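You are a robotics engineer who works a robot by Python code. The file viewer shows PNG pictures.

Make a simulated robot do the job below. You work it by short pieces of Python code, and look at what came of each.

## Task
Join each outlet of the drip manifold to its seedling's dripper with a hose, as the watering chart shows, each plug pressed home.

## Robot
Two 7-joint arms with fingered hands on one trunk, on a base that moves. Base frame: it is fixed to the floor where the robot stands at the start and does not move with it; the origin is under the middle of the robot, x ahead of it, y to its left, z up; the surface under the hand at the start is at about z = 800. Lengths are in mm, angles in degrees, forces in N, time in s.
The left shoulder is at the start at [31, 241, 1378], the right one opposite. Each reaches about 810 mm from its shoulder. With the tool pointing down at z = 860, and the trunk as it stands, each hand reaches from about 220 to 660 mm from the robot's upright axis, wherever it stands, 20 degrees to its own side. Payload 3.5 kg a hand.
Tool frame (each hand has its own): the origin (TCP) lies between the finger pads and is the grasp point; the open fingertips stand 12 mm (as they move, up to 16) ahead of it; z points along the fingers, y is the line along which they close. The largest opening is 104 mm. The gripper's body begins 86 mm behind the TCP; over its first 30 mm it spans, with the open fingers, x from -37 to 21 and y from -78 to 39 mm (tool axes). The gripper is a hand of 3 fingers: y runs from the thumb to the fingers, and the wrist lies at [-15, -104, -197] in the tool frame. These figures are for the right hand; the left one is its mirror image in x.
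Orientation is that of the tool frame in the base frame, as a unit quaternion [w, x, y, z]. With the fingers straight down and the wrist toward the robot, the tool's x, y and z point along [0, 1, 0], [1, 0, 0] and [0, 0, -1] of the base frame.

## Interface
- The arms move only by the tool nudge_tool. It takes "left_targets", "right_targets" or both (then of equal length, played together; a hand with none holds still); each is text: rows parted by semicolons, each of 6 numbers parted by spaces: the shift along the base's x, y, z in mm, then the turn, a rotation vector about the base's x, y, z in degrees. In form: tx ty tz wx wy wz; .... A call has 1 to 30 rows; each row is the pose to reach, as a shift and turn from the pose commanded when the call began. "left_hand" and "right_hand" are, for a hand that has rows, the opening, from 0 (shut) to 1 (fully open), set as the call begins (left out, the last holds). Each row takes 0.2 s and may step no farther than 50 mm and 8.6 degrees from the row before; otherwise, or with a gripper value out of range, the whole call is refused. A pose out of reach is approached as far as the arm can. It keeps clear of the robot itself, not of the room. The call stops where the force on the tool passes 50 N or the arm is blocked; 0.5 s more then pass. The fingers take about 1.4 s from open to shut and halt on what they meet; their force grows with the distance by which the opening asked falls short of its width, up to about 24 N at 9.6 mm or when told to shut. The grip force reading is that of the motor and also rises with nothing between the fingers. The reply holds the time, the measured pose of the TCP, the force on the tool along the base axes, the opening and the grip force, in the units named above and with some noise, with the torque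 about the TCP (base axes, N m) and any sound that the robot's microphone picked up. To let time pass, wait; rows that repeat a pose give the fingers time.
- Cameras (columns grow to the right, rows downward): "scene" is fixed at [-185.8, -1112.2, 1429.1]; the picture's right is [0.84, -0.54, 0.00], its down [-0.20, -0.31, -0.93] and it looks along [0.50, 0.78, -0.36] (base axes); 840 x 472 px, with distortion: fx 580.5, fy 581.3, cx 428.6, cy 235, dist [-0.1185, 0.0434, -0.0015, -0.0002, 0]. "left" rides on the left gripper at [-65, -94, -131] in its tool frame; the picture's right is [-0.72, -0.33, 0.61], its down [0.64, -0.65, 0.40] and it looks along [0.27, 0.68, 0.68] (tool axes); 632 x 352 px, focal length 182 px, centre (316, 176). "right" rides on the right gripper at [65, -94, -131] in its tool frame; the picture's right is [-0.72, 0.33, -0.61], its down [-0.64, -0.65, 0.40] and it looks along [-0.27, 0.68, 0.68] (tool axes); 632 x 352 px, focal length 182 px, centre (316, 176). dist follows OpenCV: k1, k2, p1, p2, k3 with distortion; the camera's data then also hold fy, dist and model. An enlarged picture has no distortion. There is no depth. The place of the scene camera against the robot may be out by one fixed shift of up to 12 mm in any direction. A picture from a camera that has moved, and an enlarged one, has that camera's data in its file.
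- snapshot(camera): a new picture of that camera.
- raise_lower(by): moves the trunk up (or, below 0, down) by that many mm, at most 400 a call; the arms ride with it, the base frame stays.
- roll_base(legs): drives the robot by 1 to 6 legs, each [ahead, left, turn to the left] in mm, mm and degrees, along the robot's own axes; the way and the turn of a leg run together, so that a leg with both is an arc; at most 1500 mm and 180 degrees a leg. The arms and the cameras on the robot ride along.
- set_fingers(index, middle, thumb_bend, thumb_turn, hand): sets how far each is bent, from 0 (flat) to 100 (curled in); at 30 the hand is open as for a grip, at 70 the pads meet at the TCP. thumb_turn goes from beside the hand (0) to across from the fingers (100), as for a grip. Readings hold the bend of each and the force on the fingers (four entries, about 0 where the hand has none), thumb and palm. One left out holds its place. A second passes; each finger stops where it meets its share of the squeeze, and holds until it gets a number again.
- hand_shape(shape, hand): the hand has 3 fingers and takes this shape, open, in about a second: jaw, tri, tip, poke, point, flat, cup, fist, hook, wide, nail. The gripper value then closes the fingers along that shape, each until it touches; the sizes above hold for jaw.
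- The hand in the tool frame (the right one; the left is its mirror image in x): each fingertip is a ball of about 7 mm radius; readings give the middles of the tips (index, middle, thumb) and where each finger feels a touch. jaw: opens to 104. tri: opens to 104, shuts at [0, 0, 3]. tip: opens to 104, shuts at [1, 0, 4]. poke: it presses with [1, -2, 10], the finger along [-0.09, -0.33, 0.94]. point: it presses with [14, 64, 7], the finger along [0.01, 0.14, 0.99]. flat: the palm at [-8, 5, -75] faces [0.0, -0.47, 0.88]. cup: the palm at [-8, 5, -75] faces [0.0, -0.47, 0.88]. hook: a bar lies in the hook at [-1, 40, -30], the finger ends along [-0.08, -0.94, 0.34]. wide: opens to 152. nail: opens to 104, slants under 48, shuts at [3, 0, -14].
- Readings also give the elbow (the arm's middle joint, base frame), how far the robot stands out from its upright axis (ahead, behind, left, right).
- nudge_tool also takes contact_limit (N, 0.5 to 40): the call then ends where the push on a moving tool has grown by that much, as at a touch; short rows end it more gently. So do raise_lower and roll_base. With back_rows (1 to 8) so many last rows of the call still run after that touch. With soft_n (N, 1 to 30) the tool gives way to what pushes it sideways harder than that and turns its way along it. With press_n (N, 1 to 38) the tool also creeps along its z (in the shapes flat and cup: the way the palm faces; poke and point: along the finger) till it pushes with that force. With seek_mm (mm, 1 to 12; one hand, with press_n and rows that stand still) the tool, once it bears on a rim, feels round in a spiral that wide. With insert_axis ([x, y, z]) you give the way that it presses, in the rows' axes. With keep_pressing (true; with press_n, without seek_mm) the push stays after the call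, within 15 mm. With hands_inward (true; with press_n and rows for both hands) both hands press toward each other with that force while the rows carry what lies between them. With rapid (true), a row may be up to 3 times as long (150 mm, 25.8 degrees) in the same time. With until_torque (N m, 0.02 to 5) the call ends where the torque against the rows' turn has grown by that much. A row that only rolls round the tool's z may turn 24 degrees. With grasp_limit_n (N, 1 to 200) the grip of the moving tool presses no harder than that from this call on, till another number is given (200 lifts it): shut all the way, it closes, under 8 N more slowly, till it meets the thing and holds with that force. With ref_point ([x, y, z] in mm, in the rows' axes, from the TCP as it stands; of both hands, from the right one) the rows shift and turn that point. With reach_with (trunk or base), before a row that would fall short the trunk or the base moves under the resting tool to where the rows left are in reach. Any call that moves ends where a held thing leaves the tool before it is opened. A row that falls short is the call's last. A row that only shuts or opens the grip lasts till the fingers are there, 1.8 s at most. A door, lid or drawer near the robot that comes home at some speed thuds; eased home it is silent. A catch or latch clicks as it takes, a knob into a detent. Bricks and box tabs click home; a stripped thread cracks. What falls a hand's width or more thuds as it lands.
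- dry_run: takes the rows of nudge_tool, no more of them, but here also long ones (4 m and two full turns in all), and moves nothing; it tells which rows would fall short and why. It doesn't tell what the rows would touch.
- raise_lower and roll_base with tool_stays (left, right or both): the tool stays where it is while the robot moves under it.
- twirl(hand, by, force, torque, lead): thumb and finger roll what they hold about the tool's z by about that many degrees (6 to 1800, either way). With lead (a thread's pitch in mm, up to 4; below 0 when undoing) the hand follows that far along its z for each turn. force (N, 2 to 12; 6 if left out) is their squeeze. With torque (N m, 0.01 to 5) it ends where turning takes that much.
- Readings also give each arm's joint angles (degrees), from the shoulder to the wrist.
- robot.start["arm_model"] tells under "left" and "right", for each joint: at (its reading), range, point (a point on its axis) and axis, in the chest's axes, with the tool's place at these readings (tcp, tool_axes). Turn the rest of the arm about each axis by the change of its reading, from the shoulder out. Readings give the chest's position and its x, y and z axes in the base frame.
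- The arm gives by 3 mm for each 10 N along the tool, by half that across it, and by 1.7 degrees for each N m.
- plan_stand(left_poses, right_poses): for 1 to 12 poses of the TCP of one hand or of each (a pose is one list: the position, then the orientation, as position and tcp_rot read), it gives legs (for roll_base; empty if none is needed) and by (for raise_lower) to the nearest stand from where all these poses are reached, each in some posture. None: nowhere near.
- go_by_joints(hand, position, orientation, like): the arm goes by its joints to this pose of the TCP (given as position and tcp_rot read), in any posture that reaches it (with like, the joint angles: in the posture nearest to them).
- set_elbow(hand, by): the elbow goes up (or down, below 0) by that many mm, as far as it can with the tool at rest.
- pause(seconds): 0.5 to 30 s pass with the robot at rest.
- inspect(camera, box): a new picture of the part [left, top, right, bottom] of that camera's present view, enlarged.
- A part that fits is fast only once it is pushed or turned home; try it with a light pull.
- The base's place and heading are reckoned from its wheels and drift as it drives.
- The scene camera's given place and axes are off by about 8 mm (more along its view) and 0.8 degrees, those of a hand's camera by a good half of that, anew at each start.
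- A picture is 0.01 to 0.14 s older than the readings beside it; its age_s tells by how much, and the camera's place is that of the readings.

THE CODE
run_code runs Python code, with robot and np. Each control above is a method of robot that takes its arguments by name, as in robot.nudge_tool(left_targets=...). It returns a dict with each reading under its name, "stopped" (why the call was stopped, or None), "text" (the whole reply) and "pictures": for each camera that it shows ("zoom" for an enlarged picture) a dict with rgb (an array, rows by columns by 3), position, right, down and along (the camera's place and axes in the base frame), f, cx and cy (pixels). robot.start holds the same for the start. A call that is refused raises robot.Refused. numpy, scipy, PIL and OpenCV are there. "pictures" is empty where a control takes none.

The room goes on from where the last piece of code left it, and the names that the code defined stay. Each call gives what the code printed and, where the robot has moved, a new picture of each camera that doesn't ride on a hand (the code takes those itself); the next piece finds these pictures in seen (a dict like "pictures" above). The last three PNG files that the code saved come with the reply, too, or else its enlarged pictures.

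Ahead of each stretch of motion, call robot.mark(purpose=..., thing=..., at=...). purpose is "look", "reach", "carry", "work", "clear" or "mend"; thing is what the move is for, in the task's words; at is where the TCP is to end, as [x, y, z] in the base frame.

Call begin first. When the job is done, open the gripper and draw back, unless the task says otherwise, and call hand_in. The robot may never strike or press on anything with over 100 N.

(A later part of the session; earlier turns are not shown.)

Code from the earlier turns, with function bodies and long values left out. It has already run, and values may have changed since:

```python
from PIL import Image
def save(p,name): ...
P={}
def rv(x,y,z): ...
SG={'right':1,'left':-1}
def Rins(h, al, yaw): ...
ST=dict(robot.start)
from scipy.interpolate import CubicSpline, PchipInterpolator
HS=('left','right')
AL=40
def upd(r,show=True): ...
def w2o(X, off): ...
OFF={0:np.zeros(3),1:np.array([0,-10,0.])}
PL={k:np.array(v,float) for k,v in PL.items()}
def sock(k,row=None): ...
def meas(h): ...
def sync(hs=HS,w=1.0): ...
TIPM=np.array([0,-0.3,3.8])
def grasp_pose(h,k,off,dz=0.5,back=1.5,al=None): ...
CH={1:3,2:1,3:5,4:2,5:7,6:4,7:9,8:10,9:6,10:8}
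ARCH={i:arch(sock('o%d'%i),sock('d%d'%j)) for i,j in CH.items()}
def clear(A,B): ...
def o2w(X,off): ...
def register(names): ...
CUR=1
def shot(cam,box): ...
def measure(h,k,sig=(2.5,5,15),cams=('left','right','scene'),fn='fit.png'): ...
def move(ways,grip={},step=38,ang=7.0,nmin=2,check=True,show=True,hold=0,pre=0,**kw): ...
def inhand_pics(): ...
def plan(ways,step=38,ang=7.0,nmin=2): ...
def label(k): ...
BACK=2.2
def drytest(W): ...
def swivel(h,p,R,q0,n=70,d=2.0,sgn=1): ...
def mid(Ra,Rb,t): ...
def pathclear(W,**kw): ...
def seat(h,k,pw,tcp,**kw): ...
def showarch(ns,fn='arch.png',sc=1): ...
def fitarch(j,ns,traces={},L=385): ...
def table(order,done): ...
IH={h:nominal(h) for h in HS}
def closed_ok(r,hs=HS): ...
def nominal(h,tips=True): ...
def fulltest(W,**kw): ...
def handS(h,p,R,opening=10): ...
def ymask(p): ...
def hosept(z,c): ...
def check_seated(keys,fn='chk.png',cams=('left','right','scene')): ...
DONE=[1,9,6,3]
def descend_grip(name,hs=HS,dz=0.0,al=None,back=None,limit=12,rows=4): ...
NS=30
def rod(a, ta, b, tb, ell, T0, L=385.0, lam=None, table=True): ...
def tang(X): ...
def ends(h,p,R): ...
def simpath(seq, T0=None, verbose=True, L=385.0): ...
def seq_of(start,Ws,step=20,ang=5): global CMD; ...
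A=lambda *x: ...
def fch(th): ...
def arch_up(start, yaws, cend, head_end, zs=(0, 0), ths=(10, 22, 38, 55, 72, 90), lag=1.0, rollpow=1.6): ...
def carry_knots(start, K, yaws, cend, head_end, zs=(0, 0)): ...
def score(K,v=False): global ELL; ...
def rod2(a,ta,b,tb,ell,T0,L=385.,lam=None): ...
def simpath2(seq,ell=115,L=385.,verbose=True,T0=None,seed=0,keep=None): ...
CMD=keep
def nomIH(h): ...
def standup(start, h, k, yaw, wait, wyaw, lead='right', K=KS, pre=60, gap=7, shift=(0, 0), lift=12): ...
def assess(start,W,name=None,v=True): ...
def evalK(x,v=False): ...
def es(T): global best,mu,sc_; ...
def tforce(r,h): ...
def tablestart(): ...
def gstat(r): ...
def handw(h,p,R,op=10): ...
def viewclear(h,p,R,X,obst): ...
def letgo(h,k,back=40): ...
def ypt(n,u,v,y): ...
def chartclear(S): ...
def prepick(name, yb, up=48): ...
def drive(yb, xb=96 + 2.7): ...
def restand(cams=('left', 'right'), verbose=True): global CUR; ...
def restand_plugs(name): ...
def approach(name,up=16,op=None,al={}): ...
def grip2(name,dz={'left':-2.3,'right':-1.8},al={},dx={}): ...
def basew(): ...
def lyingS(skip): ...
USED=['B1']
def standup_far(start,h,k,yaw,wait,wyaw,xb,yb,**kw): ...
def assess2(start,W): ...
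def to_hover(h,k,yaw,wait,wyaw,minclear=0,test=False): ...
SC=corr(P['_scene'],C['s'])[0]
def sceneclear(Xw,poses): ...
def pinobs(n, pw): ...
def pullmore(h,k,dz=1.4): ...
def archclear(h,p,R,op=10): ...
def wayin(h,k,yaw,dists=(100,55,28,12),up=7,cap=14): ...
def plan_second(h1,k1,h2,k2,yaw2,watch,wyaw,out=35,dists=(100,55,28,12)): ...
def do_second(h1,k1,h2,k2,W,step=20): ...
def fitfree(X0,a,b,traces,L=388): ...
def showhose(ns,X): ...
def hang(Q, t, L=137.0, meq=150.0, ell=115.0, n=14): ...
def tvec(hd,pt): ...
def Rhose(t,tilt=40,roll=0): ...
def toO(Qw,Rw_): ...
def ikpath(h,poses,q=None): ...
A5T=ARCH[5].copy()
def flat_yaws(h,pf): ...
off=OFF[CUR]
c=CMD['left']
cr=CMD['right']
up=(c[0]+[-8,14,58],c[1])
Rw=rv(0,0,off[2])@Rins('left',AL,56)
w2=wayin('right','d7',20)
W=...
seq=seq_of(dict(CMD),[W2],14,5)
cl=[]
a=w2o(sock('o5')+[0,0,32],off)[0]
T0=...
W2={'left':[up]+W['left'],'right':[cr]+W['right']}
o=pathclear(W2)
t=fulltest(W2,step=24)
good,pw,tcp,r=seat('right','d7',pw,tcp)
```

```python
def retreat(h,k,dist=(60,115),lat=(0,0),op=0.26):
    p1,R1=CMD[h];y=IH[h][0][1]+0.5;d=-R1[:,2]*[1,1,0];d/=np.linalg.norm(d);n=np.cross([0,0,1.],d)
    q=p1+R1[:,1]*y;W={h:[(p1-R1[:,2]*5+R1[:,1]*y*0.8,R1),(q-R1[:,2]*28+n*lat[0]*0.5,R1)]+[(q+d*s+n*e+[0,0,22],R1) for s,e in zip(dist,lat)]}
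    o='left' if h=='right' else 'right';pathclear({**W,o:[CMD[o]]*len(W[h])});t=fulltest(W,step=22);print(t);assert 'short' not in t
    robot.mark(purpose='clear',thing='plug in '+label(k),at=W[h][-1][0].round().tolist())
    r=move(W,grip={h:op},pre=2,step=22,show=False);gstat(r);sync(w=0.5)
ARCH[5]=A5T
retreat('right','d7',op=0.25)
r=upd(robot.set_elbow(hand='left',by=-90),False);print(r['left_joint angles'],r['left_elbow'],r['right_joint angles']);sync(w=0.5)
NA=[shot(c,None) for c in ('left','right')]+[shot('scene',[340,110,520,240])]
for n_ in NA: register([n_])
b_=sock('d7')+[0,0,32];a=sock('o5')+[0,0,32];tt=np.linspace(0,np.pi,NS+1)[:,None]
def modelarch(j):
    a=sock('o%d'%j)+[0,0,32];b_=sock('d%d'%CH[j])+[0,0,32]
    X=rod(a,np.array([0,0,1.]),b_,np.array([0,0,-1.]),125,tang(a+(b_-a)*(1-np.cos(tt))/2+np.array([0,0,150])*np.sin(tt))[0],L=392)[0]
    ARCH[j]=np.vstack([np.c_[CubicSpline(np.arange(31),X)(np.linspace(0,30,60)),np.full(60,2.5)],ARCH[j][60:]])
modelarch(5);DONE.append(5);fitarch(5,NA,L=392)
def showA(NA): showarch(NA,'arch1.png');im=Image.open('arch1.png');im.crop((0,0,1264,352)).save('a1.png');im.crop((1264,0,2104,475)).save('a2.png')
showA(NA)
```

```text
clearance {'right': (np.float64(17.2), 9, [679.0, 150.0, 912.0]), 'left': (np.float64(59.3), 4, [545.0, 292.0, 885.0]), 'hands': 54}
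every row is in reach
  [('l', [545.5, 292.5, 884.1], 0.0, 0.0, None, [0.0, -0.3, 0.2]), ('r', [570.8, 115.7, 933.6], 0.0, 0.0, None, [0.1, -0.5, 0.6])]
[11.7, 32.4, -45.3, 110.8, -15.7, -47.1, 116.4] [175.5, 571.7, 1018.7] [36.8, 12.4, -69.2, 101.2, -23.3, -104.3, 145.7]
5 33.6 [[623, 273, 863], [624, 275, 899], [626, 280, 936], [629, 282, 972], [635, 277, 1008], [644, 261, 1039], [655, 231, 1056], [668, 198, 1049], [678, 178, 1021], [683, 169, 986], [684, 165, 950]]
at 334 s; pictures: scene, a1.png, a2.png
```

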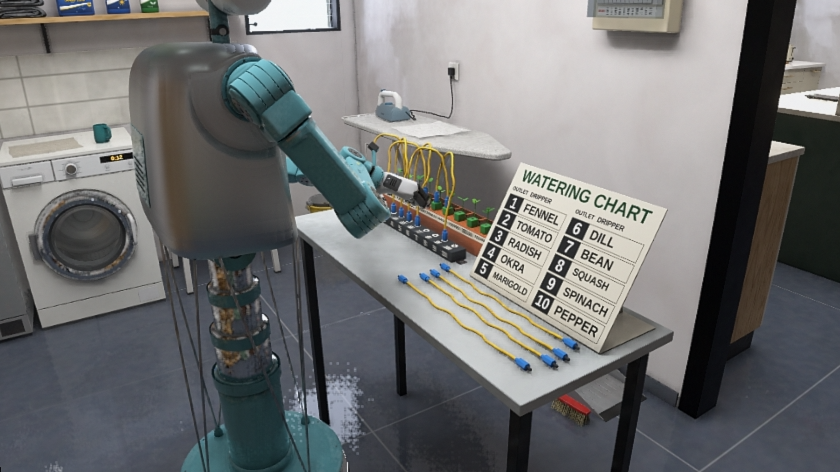

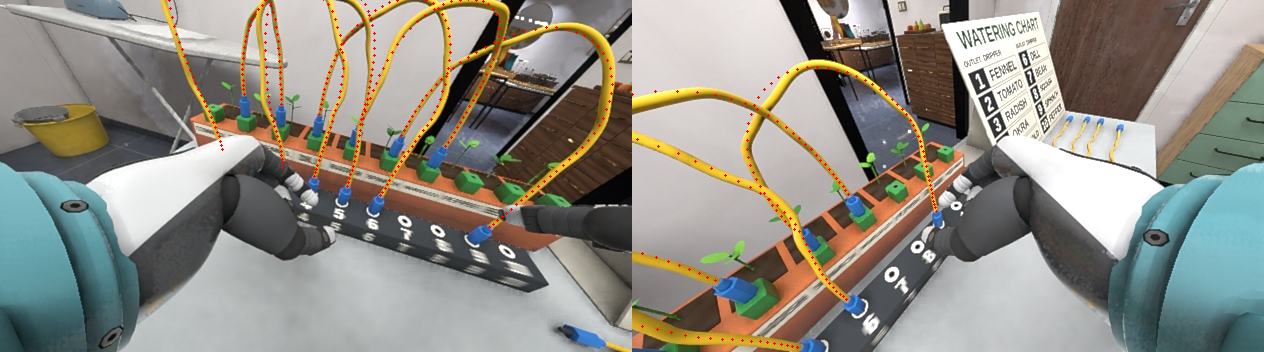

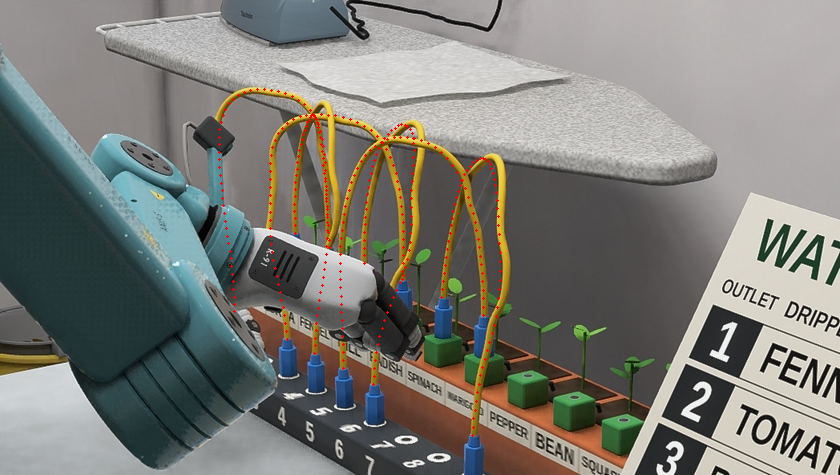

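```python
for j in (6,9): fitarch(j,NA)
def prepick(name,xb,yb,up=45):
    keep=OFF[CUR];bw=basew();sh=rv(0,0,keep[2])@np.r_[bw[:2]-[xb,yb],0];ov=keep+[sh[0],sh[1],0]
    return {h:(lambda g:(g[0]+[-8,0,up],g[1]))(grasp_pose(h,name+h[0],ov,dz=0,back=BACK)) for h in HS}
def go_prepick(name,xb,yb):
    PP=prepick(name,xb,yb);W={}
    for h in HS:
        c=CMD[h];m=c[0]+0.4*(PP[h][0]-c[0]);m[0]=min(m[0],520) ;W[h]=[(m,mid(c[1],PP[h][1],0.35)),PP[h]]
    o=pathclear(W);t=fulltest(W,step=36,ang=7.5);print(t)
    assert 'short' not in t and min(o['left'][0],o['right'][0])>15 and o['hands']>20
    robot.mark(purpose='reach',thing='plugs of the next hose',at=w2o(np.r_[PL[name+'r'][:2],812],OFF[CUR])[0].round().tolist())
    r=move(W,step=36,ang=7.5,show=False);print(r['left_joint angles'],r['right_joint angles'],r['stands out'])
    r=drive(yb,xb);newstand()
def newstand():
    global CUR
    prev=OFF[CUR].copy();CUR+=1;OFF[CUR]=prev;sync()
go_prepick('B2',78,-210);restand_plugs('B2')
```

```text
6 34.1 [[623, 227, 863], [627, 226, 899], [635, 220, 933], [645, 213, 967], [656, 216, 1001], [668, 231, 1031], [680, 260, 1048], [688, 294, 1042], [691, 320, 1018], [688, 334, 985], [685, 337, 949]]
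9 34.7 [[623, 89, 863], [627, 88, 899], [633, 83, 935], [640, 80, 971], [648, 88, 1005], [660, 106, 1034], [672, 135, 1051], [681, 169, 1042], [687, 196, 1018], [688, 212, 985], [686, 219, 949]]
 clearance {'left': (np.float64(59.9), 4, [544.0, 293.0, 885.0]), 'right': (np.float64(47.7), 9, [570.0, 114.0, 931.0]), 'hands': 70}
every row is in reach
[30.7, 24.3, -78.3, 112.7, -19.1, -115.2, 51.5] [44.3, 36.5, -94.1, 119.6, -4.3, -114.9, 68.8] [397.0, 240.0, 400.0, 458.0]
leg [-11, -394, 0]
[72.2, -209.5, 0.9] None
 locate B2l [431.6 -16.5  89.9] d [ 2.  -0.8 -0.3] cost 4.0
 locate B2r [ 431.5 -446.6  -90. ] d [1.5 1.7 0.2] cost 5.2
 locate B2l [431.6 -16.5  89.8] d [-0. -0. -0.] cost 4.0
 locate B2r [ 431.5 -446.6  -90. ] d [-0. -0. -0.] cost 5.1
 OFF [ 1.3  -8.34 -0.98] {'left': array([ 0.1, -1.3, -0.3]), 'right': array([-0.1,  1.3,  0.2])}
at 341 s; pictures: scene, loc.png
```

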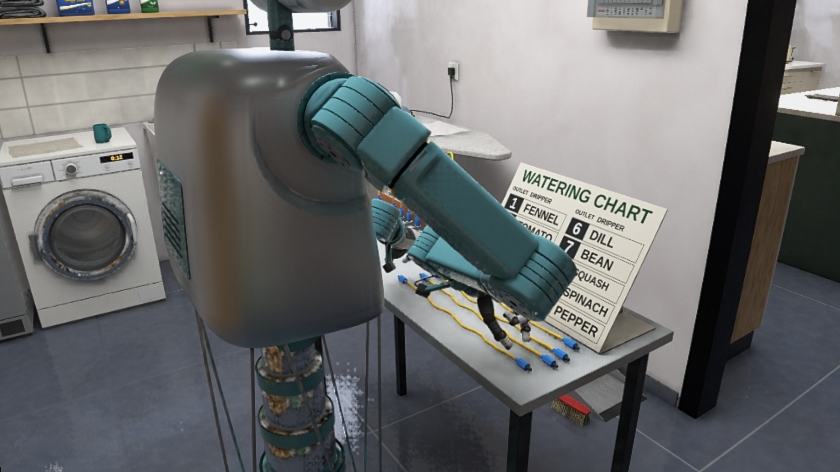

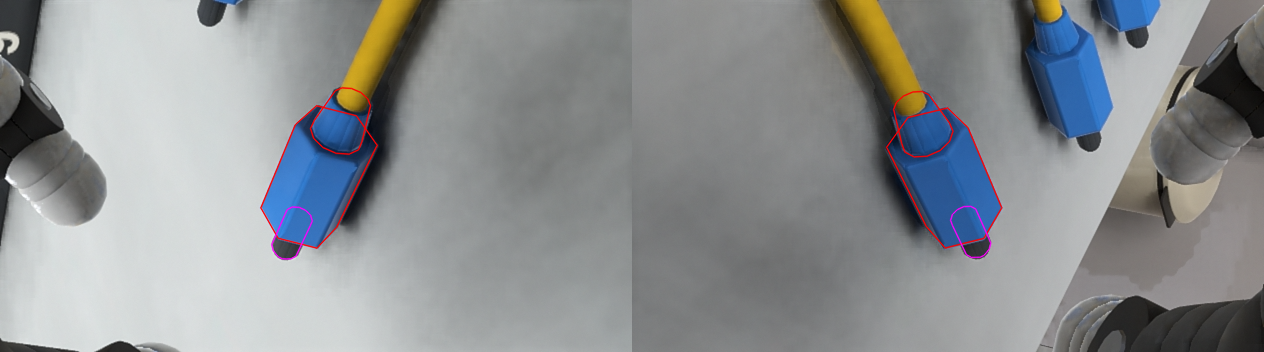

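```python
USED.append('B2')
approach('B2');print(ST['left_joint angles'],ST['right_joint angles'])
for h in HS: IH[h]=nomIH(h)
st={h:grasp_pose(h,'B2'+h[0],OFF[CUR],dz=0,back=BACK) for h in HS}
W=standup_far(st,'left','o7',17,(556,12,925),28,78,100)
print(drytest({h:[st[h]]+W[h] for h in HS}))
for h in HS:
    rows=plan({h:[st[h]]+W[h]},20,6)[h];q=ikpath(h,rows);print(h,q.min(0).round(),q.max(0).round())
    print([(round(o[0][2]),round(o[0][5]),round(o[1][2])) for o in swivel(h,*CMD[h],ST[h+'_joint angles'],n=40)[::6]])
table([7,8,10],DONE)
```

```text
locate B2l [429.2 -18.   89.9] d [-0.5 -1.   0.1] cost 3.5
 locate B2r [ 429.6 -446.4  -89.9] d [-0.3  0.6  0.1] cost 3.5
left meas-cmd [-1.3 -0.3  0.7] [0.1 0.3 2. ]
right meas-cmd [ 1.1  0.  -0.7] [ 2.2 -0.9 -0.6]
[30.0, 22.4, -78.7, 105.6, -19.6, -109.9, 53.1] [42.6, 35.5, -94.1, 112.4, -5.2, -109.7, 69.9]
every row is in reach
left [   7.   -4.  -80.   77.  -49. -109.   54.] [ 30.  42. -43. 121.  -9. -65. 140.]
[(-79, -109, 1020), (-72, -107, 1008), (-66, -105, 997), (-59, -101, 988), (-53, -97, 981), (-47, -93, 977), (-41, -87, 975)]
right [  22.   23.  -95.  110.  -33. -109.   70.] [ 42.  68. -62. 127.   1. -36. 141.]
[(-94, -110, 1071), (-87, -109, 1057), (-80, -108, 1044), (-73, -106, 1031), (-66, -104, 1019), (-59, -101, 1008), (-52, -98, 998)]
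7 d r [-20, -3, -10, -16, -10, -1, 8, 18, 26, 31, 36, 40, 43]
7 o l [5, 20, 18, 16, 13, 7, 0, -6, -13, -10, -7, -11, -17]
8 d r [-19, -10, 3, 19, 27, 31, 32, 34, 36, 37, 39, 42, 43]
8 o l [1, 5, 9, 13, 13, 8, 0, -6, -13, -10, -7, -13, -19]
10 d l [3, 6, -2, -9, -16, -11, -7, -3, -9, -16, -17, -15, -20]
10 o r [1, 5, 8, 12, 17, 19, 21, 22, 24, 26, 28, 23, 13]
at 342 s; pictures: scene, loc.png
```

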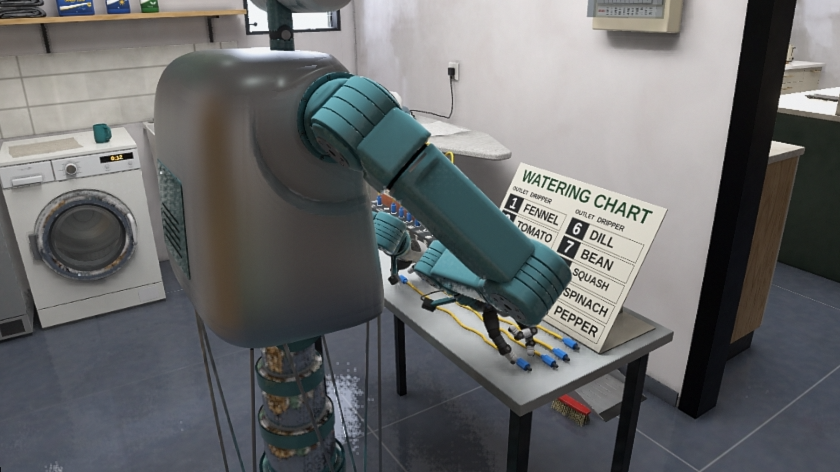

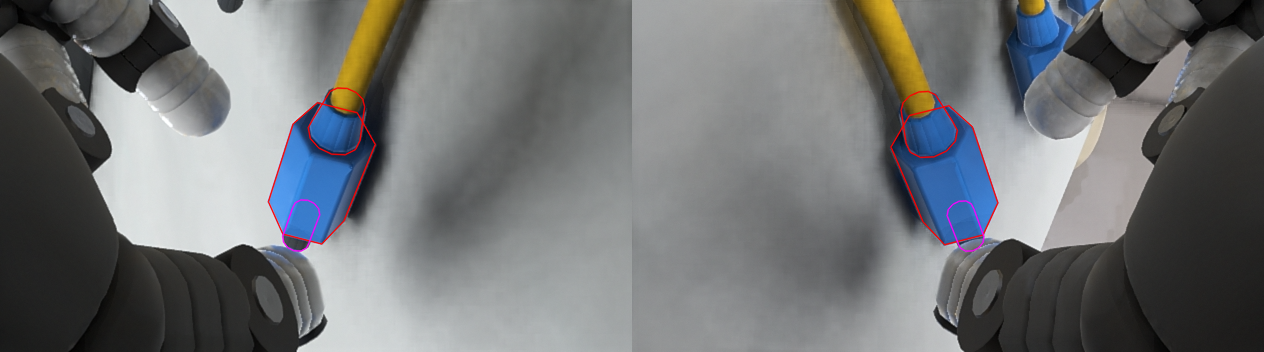

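```python
def gripq(r):
    out={}
    for h in HS:
        ff=r[h+'_finger forces'];T=np.array(r[h+'_fingertips']);out[h]=min(ff[0],ff[4])>20.3 and r[h+'_grip_width']<12.5 and abs(T[0][0]-T[2][0])<3.2
    print(' quality',out,[r[h+'_bend'] for h in HS]);return out
ok=grip2('B2',dz={'left':-2.0,'right':-1.2});print(ok);gstat(ST);gripq(ST);inhand_pics();b=shot('scene',[485,325,565,380]);save(P[b],'z2.png')
```

```text
down [('left', [426.1, -30.5, 811.4], 3.9, 1.7, 1.8), ('right', [419.6, -449.3, 811.4], 2.0, 1.5, 0.0)]
 grip [('left', 16.3, 19.3, 19.1, [-1.4, 13.4, 2.8], [0.9, -10.9, 1.1]), ('right', 9.3, 23.4, 22.4, [0.5, 10.1, 4.1], [-0.1, -13.1, 2.0])]
True
  [('l', [425.9, -30.7, 811.2], 19.3, 19.1, [[-1.6, 9.0, 2.6], None, [-0.6, -6.0, 2.9]], [0.8, -0.2, 2.9]), ('r', [421.0, -448.6, 810.5], 23.4, 22.4, [[0.8, 7.4, 4.7], None, [-0.2, -8.8, 3.6]], [0.1, -0.5, 3.3])]
 quality {'left': False, 'right': np.True_} [[67.0, 100.0, 65.0, 100.0], [67.0, 98.0, 65.0, 100.0]]
at 345 s; pictures: scene, ih.png, z2.png
```

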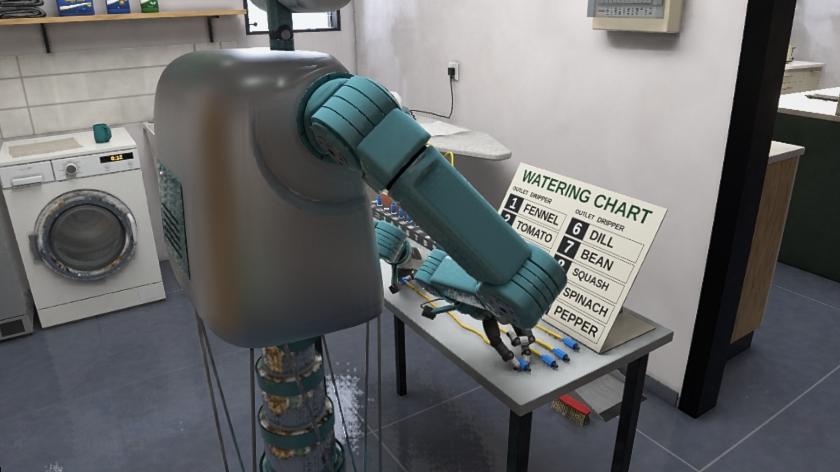

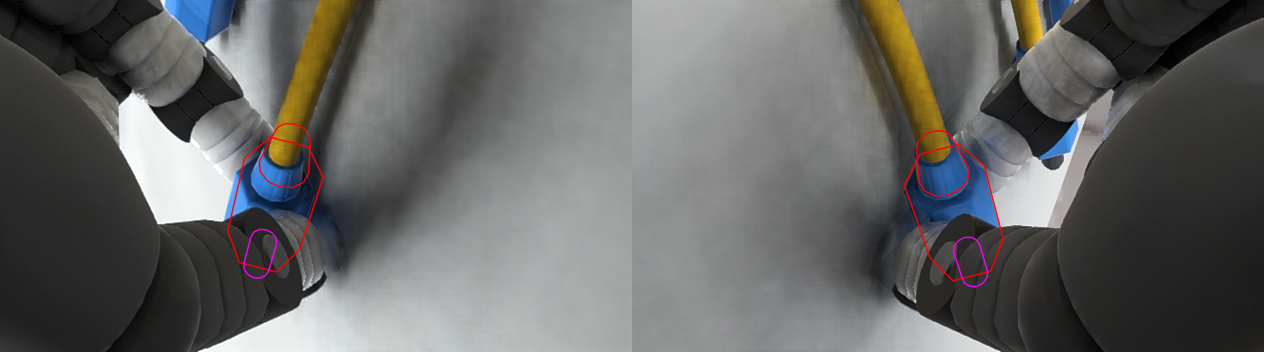

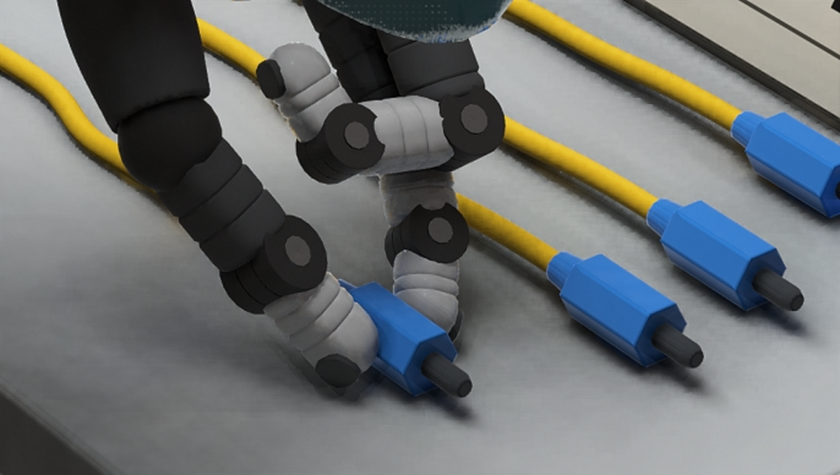

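```python
robot.mark(purpose='mend',thing='weak pinch on the left plug',at=CMD['left'][0].round().tolist())
p,R=CMD['left']
r=move({'left':[(p+[0,0,0.8],R)]},grip={'left':0.25},pre=1,show=False);print(r['left_position'],r['left_wrist_force'],r['left_finger forces'],r['left_grip_width'],r.get('left_touch'),r['left_fingertips'],r['left_bend'])
```

```text
[427.4, -28.9, 811.8] [0.3, 0.6, 2.0] [1.0, 0.0, 0.1, 0.0, 0.1, 0.0] 27.5 [[-2.5, 20.8, 11.0], None, None] [[-0.3, 19.1, 3.2], [8.0, -3.3, -59.2], [0.7, -15.7, 2.7]] [62.0, 100.0, 60.0, 100.0]
at 347 s; pictures: scene
```

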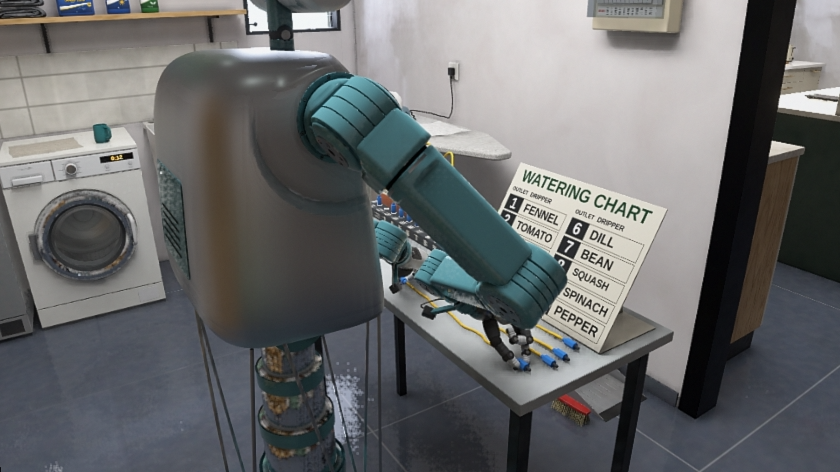

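```python
p,R=CMD['left']
r=move({'left':[(p+[0,0,2.5],R)]},hold=1,show=False);print(r['left_position'],r['left_wrist_force'],r['left_finger forces'],r['left_grip_width'],r.get('left_touch'),r['left_fingertips'],r['left_bend'])
```

```text
[427.8, -27.9, 812.7] [-0.6, -0.7, 0.7] [0.1, 0.0, 0.0, 0.1, 0.0, 0.0] 27.3 None [[-0.1, 18.4, 4.3], [9.2, -2.3, -52.2], [1.7, -20.0, 2.8]] [60.0, 96.0, 60.0, 100.0]
at 348 s; pictures: scene
```

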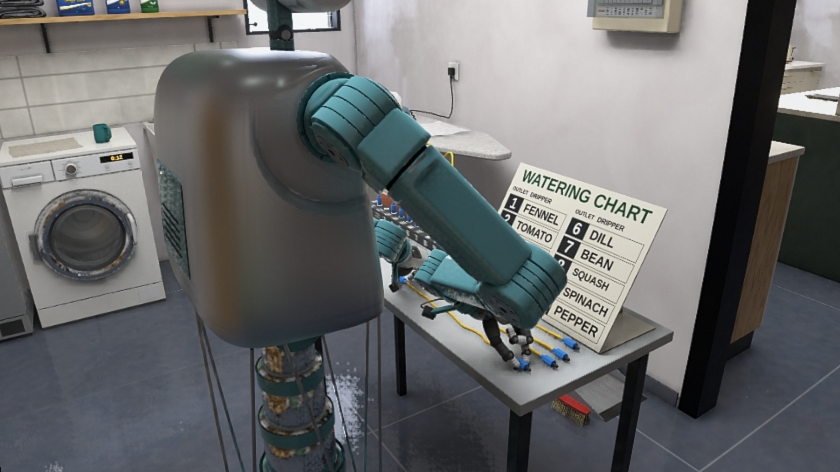

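```python
p,R=CMD['left']
r=move({'left':[(p+[0,0,-3.0],R)]},grip={'left':0.18},pre=3,show=False);print(r['left_position'],r['left_wrist_force'],r['left_finger forces'],r['left_grip_width'],r.get('left_touch'),r['left_fingertips'],r['left_bend'])
```

```text
[427.0, -27.4, 812.0] [0.4, -0.6, 3.1] [1.3, 0.0, 0.0, 0.0, 1.8, 0.0] 19.8 [[-3.4, 18.5, 12.4], None, [-2.8, -19.5, 11.8]] [[-0.1, 15.9, 4.5], [9.6, -3.0, -47.2], [-0.4, -17.1, 2.6]] [63.0, 93.0, 62.0, 100.0]
at 350 s; pictures: scene
```

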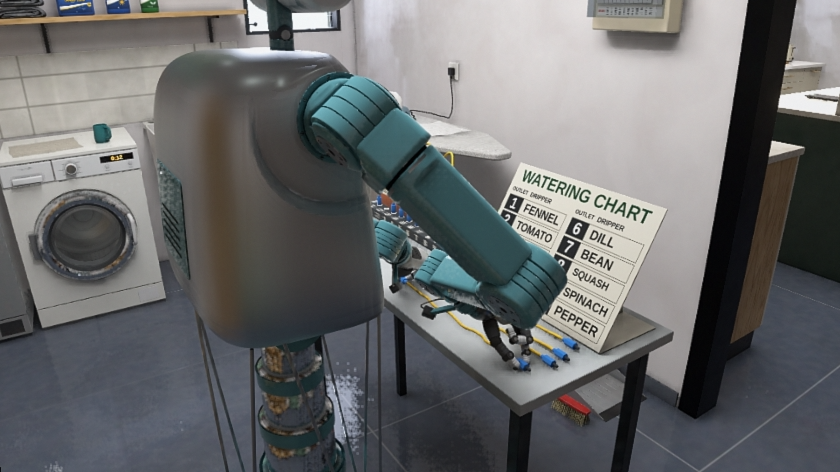

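```python
r=upd(robot.nudge_tool(left_targets='; '.join(['0 0 0 0 0 0']*4),left_hand=0,grasp_limit_n=200),False);closed_ok(r);gstat(r);gripq(r)
for h in HS: IH[h]=nominal(h)
inhand_pics()
```

```text
grip [('left', 10.3, 23.9, 21.7, [-0.9, 13.3, 3.9], [-0.5, -10.8, 1.6]), ('right', 9.2, 23.1, 23.4, [0.5, 10.1, 4.1], [-0.1, -13.1, 2.0])]
  [('l', [427.2, -27.5, 812.1], 23.9, 21.7, [[-1.2, 9.5, 5.0], None, [0.0, -5.0, 3.3]], [0.3, -0.5, 3.8]), ('r', [420.9, -448.7, 810.6], 23.1, 23.4, [[1.6, 6.6, 3.6], None, [0.7, -9.3, 3.2]], [0.5, -0.6, 3.7])]
 quality {'left': np.True_, 'right': np.True_} [[65.0, 96.0, 67.0, 100.0], [67.0, 100.0, 65.0, 100.0]]
at 351 s; pictures: scene, ih.png
```

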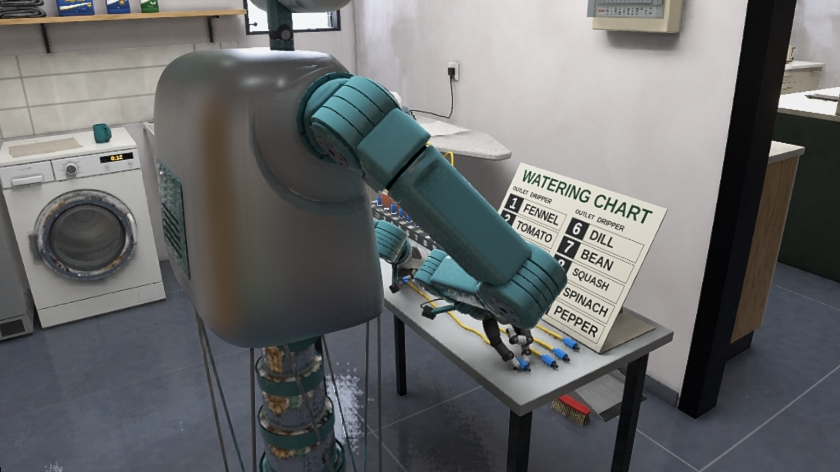

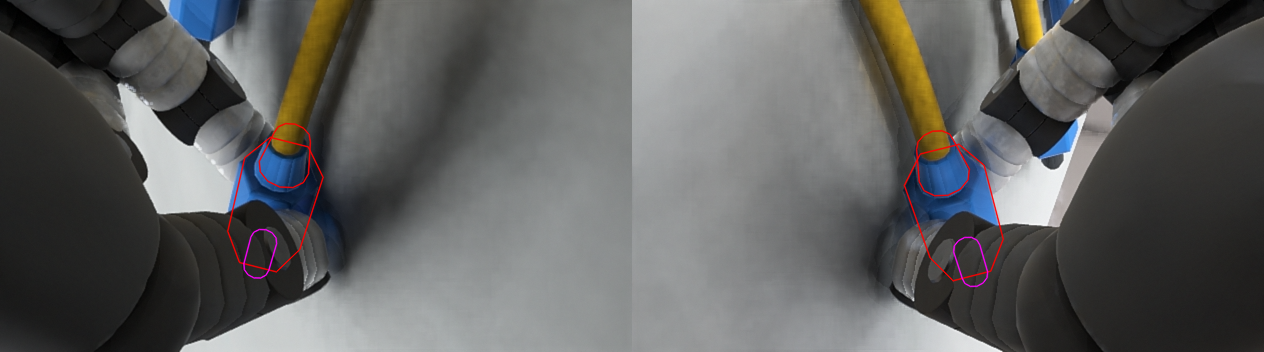

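```python
def search_wait(h,k,yaw,n=6,zs=(862,880,900,920,940),xs=(500,520,540,560)):
    o='left' if h=='right' else 'right';X=sock(k);R=Rins(h,AL,yaw);p=X+[0,0,31.6]-R@TIPM;Sh=handS(h,p,R);res=[]
    tgt=[X+[0,0,9],X+[0,0,20]];AR=np.vstack([ARCH[j] for j in DONE])
    for x in xs:
      for ch in (170,190,210):
        for z in zs:
          for wy in (20,30,40,50,60):
            w=np.array([x,X[1]+SG[h]*np.sqrt(ch**2-(X[0]-x)**2),z]);Rw=Rins(o,AL,wy);pw_=w-Rw@TIPM;So=handS(o,pw_,Rw)
            hc=clear(Sh,So)
            if hc<28 or chartclear(So)<25 or clear(So,AR)<20: continue
            ray=np.c_[tgt[0]+np.linspace(0.012,0.3,80)[:,None]*(SC-tgt[0]),np.zeros(80)];sc=clear(ray,So)
            ang,dist,vc=viewclear(o,pw_,Rw,tgt[0],[Sh,So[:46]])
            res.append((min(sc,15)+min(vc[0],10)*1.5-0.1*max(ang-35,0)-0.02*dist-0.03*abs(ch-190)-0.05*abs(wy-35)+0.02*(x-500),w.round().tolist(),wy,round(sc),ang,dist,vc,round(hc)))
    res.sort(key=lambda t:-t[0])
    for t in res[:n]: print(t[1:])
search_wait('left','o7',15)
```

```text
([560.0, -19.0, 940.0], 60, 21, 39, 360, [1, 64], 105)
([560.0, 2.0, 920.0], 50, 15, 42, 324, [-1, 66], 77)
([540.0, -12.0, 940.0], 60, 20, 37, 366, [0, 62], 98)
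([560.0, 2.0, 940.0], 60, 27, 37, 348, [-1, 60], 85)
([540.0, 10.0, 940.0], 60, 20, 34, 354, [-1, 57], 79)
([560.0, -19.0, 940.0], 50, 25, 44, 348, [-1, 68], 100)
at 351 s; pictures: none, as the robot has not moved
```

```python
def lift_and_drive(h,k,yaw,wait,wyaw,xb,yb,test=False,**kw):
    st=tablestart();W=standup_far(st,h,k,yaw,wait,wyaw,xb,yb,**kw)
    W={g:[(st[g][0]+[0,0,1.5],st[g][1])]+W[g] for g in HS};WA={g:W[g][:7] for g in HS};assess2(st,WA)
    for stp,an in ((22,7.5),(26,7.7),(32,7.9)):
        n=len(plan(WA,stp,an)['left'])
        if n<=30: break
    t=fulltest(WA,step=stp,ang=an);print(t,n,drytest(W),{g:WA[g][-1][0].round() for g in HS})
    if test: return WA
    assert 'short' not in t
    robot.mark(purpose='carry',thing='hose to '+label(k),at=(w2o(sock(k),OFF[CUR])[0]+[0,0,34]).round().tolist())
    r=move(WA,step=stp,ang=an,show=False);gstat(r);print(r['left_joint angles'],r['right_joint angles'])
    inhand_pics()
    if r['bad'] or min(r[g+'_finger forces'][i] for g in HS for i in (0,4))<8.8: print('CHECK GRIP');return None
    r=drive(yb,xb);gstat(r);restand();print(basew(),{g:o2w(CMD[g][0],OFF[CUR])[0].round() for g in HS})
WA=lift_and_drive('left','o7',15,(556,5,922),45,78,97,test=True)
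```

```text
ell 115 peak R 7.5 L 7.4; ell 105 peak R 9.8 L 11.8;
  left manifold/chart/hand-lying/plug-lying/pin-table [97. 36. 17. 11.  1.]
  right manifold/chart/hand-lying/plug-lying/pin-table [280.  93.  17.  29.   2.]
  hands 67
every row is in reach 30 every row is in reach {'left': array([ 557., -119.,  877.]), 'right': array([ 512., -302.,  924.])}
at 351 s; pictures: scene
```

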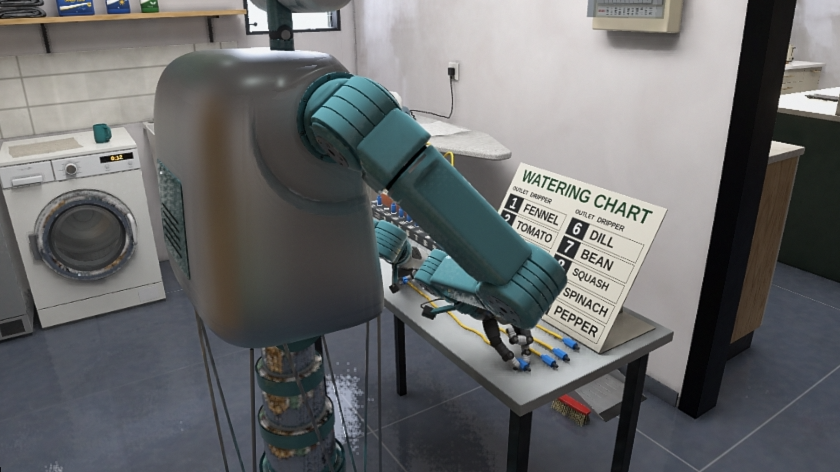

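```python
lift_and_drive('left','o7',15,(556,5,922),45,78,97)
```

```text
ell 115 peak R 7.5 L 7.4; ell 105 peak R 9.8 L 11.8;
  left manifold/chart/hand-lying/plug-lying/pin-table [97. 36. 17. 11.  1.]
  right manifold/chart/hand-lying/plug-lying/pin-table [280.  93.  17.  29.   2.]
  hands 67
every row is in reach 30 every row is in reach {'left': array([ 557., -119.,  877.]), 'right': array([ 512., -302.,  924.])}
  [('l', [557.6, -119.3, 880.1], 9.4, 9.5, [[-1.2, 7.6, 4.1], None, [0.3, -7.4, 4.3]], [-0.4, 0.8, 0.9]), ('r', [513.8, -303.3, 925.0], 9.8, 9.8, [[1.6, 6.9, 5.3], None, [1.9, -9.3, 4.3]], [0.8, 0.4, 0.2])]
[12.3, 0.1, -45.0, 92.6, -51.0, -80.8, 138.1] [24.1, 36.1, -65.5, 122.0, -23.7, -76.3, 138.2]
leg [9, 307, 0]
[72.0, 90.3, 0.9] None
  [('l', [562.6, 177.7, 877.9], 9.4, 9.4, [[-0.9, 8.8, 3.8], None, [0.1, -6.8, 4.0]], [0.0, 1.0, -0.7]), ('r', [519.1, -6.3, 925.6], 9.8, 9.9, [[0.7, 6.2, 5.3], None, [0.6, -8.5, 4.7]], [0.7, -0.5, 0.4])]
 stand 5 [ -1.32 -13.73  -0.9 ] rings ['ld8', 'ld9', 'lo2', 'lo7', 'lo8', 'rd10', 'rd9', 'ro10', 'ro7', 'ro8'] rms 0.40
 stand 5 [ -1.28 -13.8   -0.9 ] rings ['ld8', 'ld9', 'lo2', 'lo7', 'lo8', 'rd10', 'rd8', 'rd9', 'ro10', 'ro7', 'ro8'] rms 0.44
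 stand 5 [ -1.28 -13.8   -0.9 ] rings ['ld8', 'ld9', 'lo2', 'lo7', 'lo8', 'rd10', 'rd8', 'rd9', 'ro10', 'ro7', 'ro8'] rms 0.44
[75.6508511 95.7973199  0.       ] {'left': array([563., 192., 878.]), 'right': array([523.,   6., 925.])}
at 360 s; pictures: scene, ih.png
```

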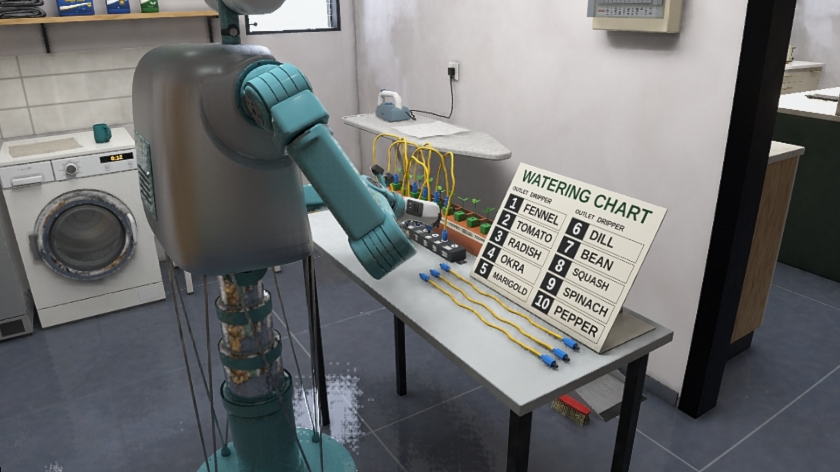

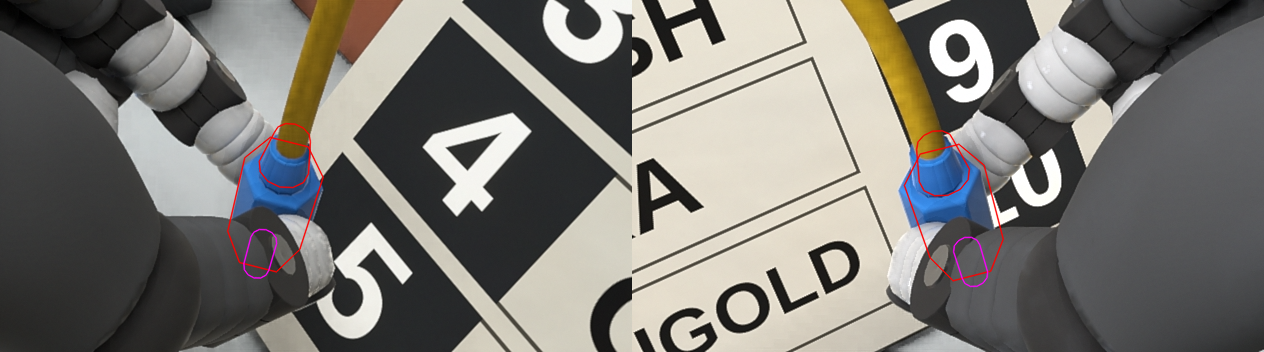

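```python
print(ST['right_fingertips'],ST['left_fingertips'])
pw,tcp,ns=to_hover('left','o7',15,(556,5,922),45);dx=pinobs(ns[-1],pw)
```

```text
[[0.6, 10.9, 3.6], [-8.2, -1.7, -59.2], [0.0, -14.5, 3.4]] [[-0.9, 13.3, 3.9], [8.1, -1.8, -59.0], [0.3, -12.0, 3.7]]
 clearance {'left': (np.float64(13.8), 6, [617.0, 167.0, 865.0]), 'right': (np.float64(99.5), 9, [549.0, -10.0, 924.0]), 'hands': 66}
  [('l', [617.9, 164.9, 864.7], 9.4, 9.4, [[-0.9, 8.3, 3.8], None, [-0.3, -7.4, 3.6]], [0.8, -0.2, -0.9]), ('r', [549.8, -10.3, 923.8], 10.4, 10.1, [[1.1, 6.4, 5.4], None, [-0.3, -9.4, 2.6]], [0.3, -0.3, -0.5])]
 reg left [-0.1, -0.7, -0.5, 0.1, 0.0, -0.1] 4 0.13
 reg right [-0.4, -0.3, 0.0, 0.1, -0.1, 0.1] 8 0.23
 reg scene [0.2, 0.0, -0.2, 0.0, -0.0, 0.0] 4 0.15
 fit d [-0.7 -0.7 -0.3  0.8 -2.5  2.2] sd [0.3 0.4 0.2 0.8 1.8 2.4] cost 18.9 [('l1089', 90), ('r1095', 90), ('s1101', 39)]
 tip-socket [-0.99 -2.98  5.26] axis tilt [-1.3 -2.2]
 in hand [1.8 0.3 5.2] [ 0.775 -0.043  0.631] tcp [617.3 165.4 863.4] cmd [617.1 166.1 864.2]
 pin offset 0.25 mm, contrast 73/163
at 361 s; pictures: scene, fit.png
```

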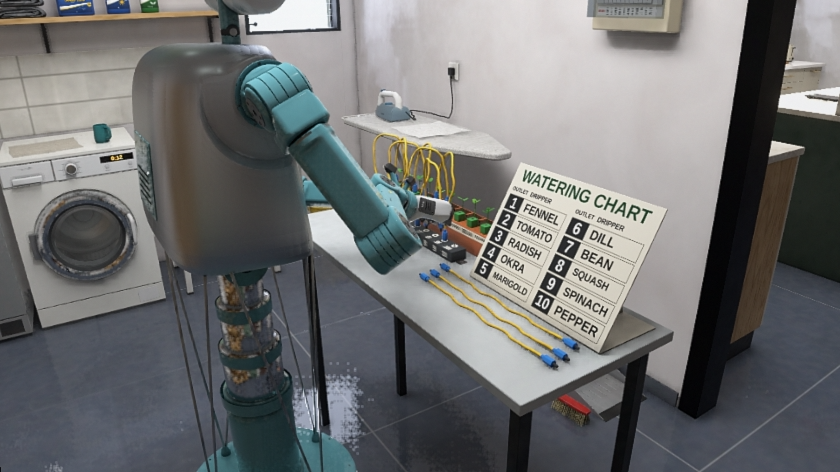

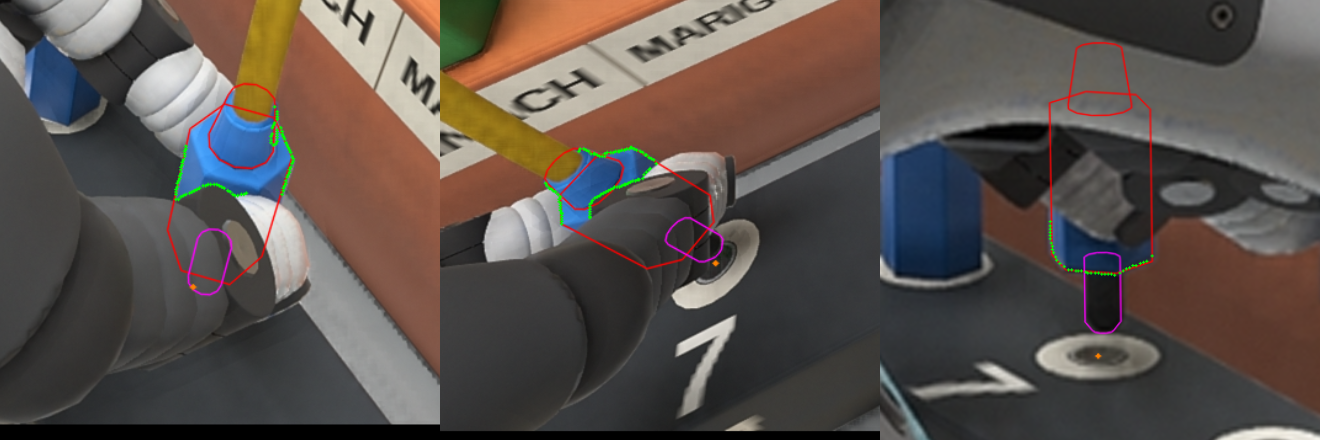

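```python
def pull(h,k,r,dxy=None):
    pa,Ra=CMD[h];pm=0.5*(meas(h)[0]+np.array(r[h+'_position']));pa=pa.copy();pa[2]=pm[2]+3.1
    if dxy is not None: pa[:2]+=dxy
    r=move({h:[(pa,Ra)]},step=6,hold=1,show=False);print(' pull F',r[h+'_wrist_force'],'z',r[h+'_position'][2],[l for l in r['text'].split('\n') if 'heard' in l])
    if r[h+'_wrist_force'][2]>-1.6:
        r=move({h:[(pa+[0,0,1.5],Ra)]},step=6,hold=1,show=False);print(' pull2 F',r[h+'_wrist_force'],'z',r[h+'_position'][2],[l for l in r['text'].split('\n') if 'heard' in l])
    return r
good,pw,tcp,r=seat('left','o7',pw,tcp);gstat(r)
```

```text
! heard: snap
 press left o7 snap True F [-0.3, 1.2, 14.7] z 845.5 cmd 836.4 None
 pull F [-0.2, -3.5, -4.6] z 847.1 []
 reg left [-0.0, 1.2, -0.1, -0.2, 0.0, 0.1] 6 0.24
 reg right [-0.2, -0.3, -0.4, 0.1, -0.1, 0.1] 8 0.48
 reg scene [0.1, 0.1, -0.1, 0.0, -0.0, 0.0] 4 0.11
 fit d [-0.4 -1.9 -1.2 -0.   0.1 -0.6] sd [0.4 0.4 0.3 0.9 2.4 2.7] cost 22.3 [('l1102', 90), ('r1108', 90), ('s1114', 87)]
 tip-socket [ -0.28   0.   -10.47] axis tilt [-0.4 -0.1]
 in hand [ 2.7 -1.6  6. ] [ 0.775 -0.041  0.631] tcp [618.  169.3 848.9] cmd [617.2 168.  848.5]
 SEATED
  [('l', [617.3, 167.3, 847.1], 20.0, 22.5, [[-1.9, 8.5, 3.8], None, [0.0, -7.1, 4.4]], [-0.2, -3.5, -4.6]), ('r', [550.8, -10.3, 925.3], 10.3, 10.3, [[1.3, 7.1, 5.2], None, [0.9, -8.5, 2.9]], [1.0, 0.1, 0.0])]
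at 366 s; pictures: scene, fit.png
```

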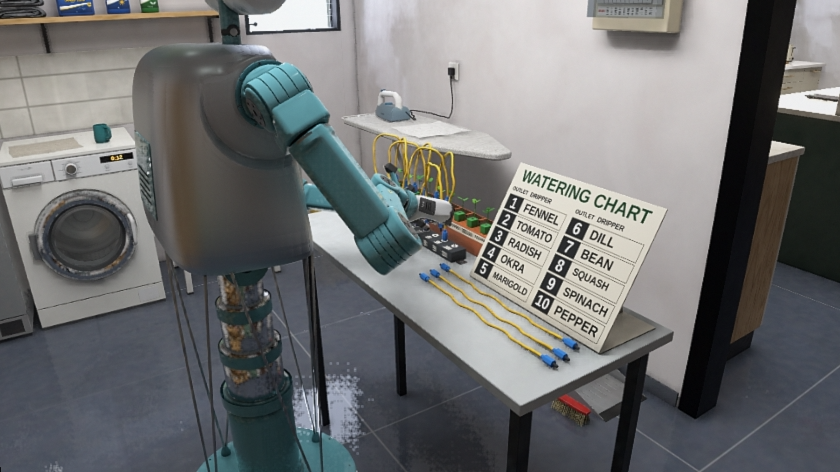

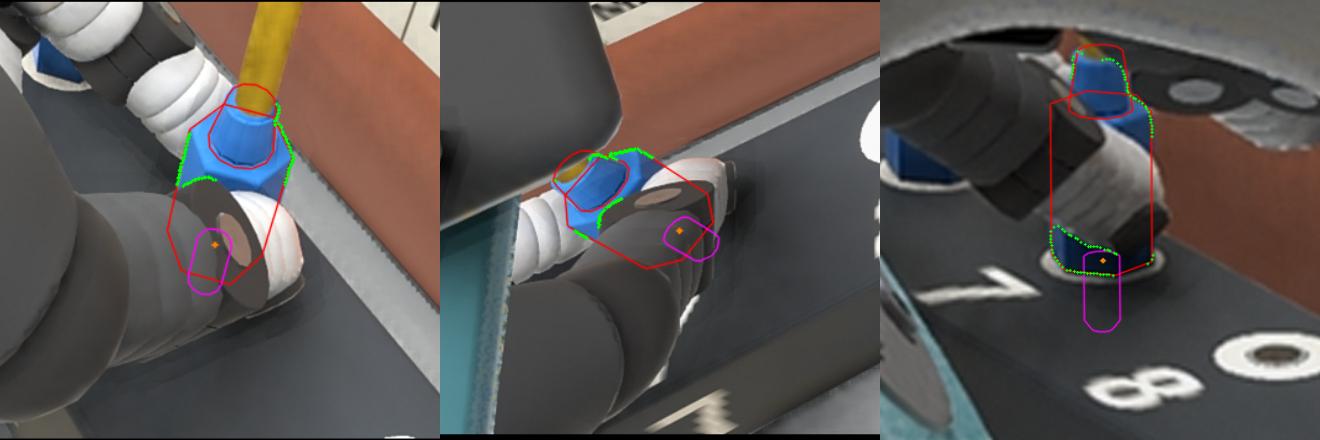

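```python
IH['right']=nominal('right');IH['right']=(IH['right'][0]+[0,0,0.8],IH['right'][1]);IH['left']=(np.array([2,0.5,5.5]),IH['left'][1])
W=plan_second('left','o7','right','d9',43,(548,200,882),56,out=18,dists=(85,50,26,12))
print([w[0].round().tolist() for w in W['right']])
```

```text
s 85 lat 0 clr 78;  s 50 lat 0 clr 52;  s 26 lat 0 clr 35;  s 12 lat 0 clr 28;
 clearance {'left': (np.float64(14.1), 6, [615.0, 169.0, 851.0]), 'right': (np.float64(21.8), 9, [678.0, 28.0, 928.0]), 'hands': 61}
every row is in reach
 view (37, 310, [13, 74, 295, 3, 119, 194, 198, 92]) scene {'left': 199, 'right': 15}
 chart 33 boxes 6
[[568.0, -16.0, 927.0], [614.0, -29.0, 935.0], [640.0, -5.0, 935.0], [658.0, 11.0, 935.0], [669.0, 20.0, 935.0], [678.0, 28.0, 928.0]]
at 366 s; pictures: scene
```

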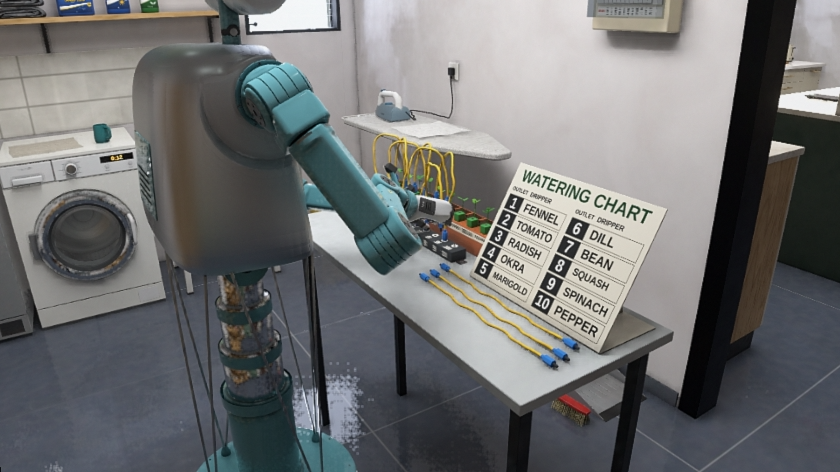

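```python
W=plan_second('left','o7','right','d9',43,(545,218,882),56,out=18,dists=(52,26,12))
pw,tcp,ns=do_second('left','o7','right','d9',W);dx=pinobs(ns[-1],pw)
```

```text
s 52 lat 0 clr 53;  s 26 lat 0 clr 35;  s 12 lat 0 clr 28;
 clearance {'left': (np.float64(14.1), 6, [615.0, 169.0, 851.0]), 'right': (np.float64(21.8), 9, [678.0, 28.0, 928.0]), 'hands': 55}
every row is in reach
 view (39, 321, [14, 76, 287, 1, 113, 188, 190, 89]) scene {'left': 215, 'right': 15}
 chart 39 boxes 6
  [('l', [544.1, 205.0, 881.6], 0.0, 0.0, None, [-0.4, 0.7, -0.4]), ('r', [678.1, 28.4, 927.8], 9.8, 9.7, [[1.0, 6.3, 5.9], None, [0.0, -9.1, 3.6]], [0.9, 0.4, 0.0])]
 reg left [1.1, 0.6, 0.6, -0.1, -0.1, -0.0] 8 0.44
 reg right [-0.6, 0.1, -0.2, -0.0, -0.1, 0.0] 2 0.15
 reg scene [0.2, -0.2, 0.1, -0.0, -0.0, 0.0] 4 0.24
 fit d [-0.4  2.1  0.3 -0.4 -1.4  0.5] sd [0.1 0.1 0.1 0.4 0.7 1.9] cost 13.2 [('l1115', 90), ('r1121', 90), ('s1127', 51)]
 tip-socket [-0.98  1.35  8.18] axis tilt [-1.3  0.5]
 in hand [-0.3 -3.2  6.9] [-0.77  -0.024  0.638] tcp [677.5  27.5 928.6] cmd [677.5  27.9 928.2]
 pin offset -0.05 mm, contrast 85/153
at 371 s; pictures: scene, fit.png
```

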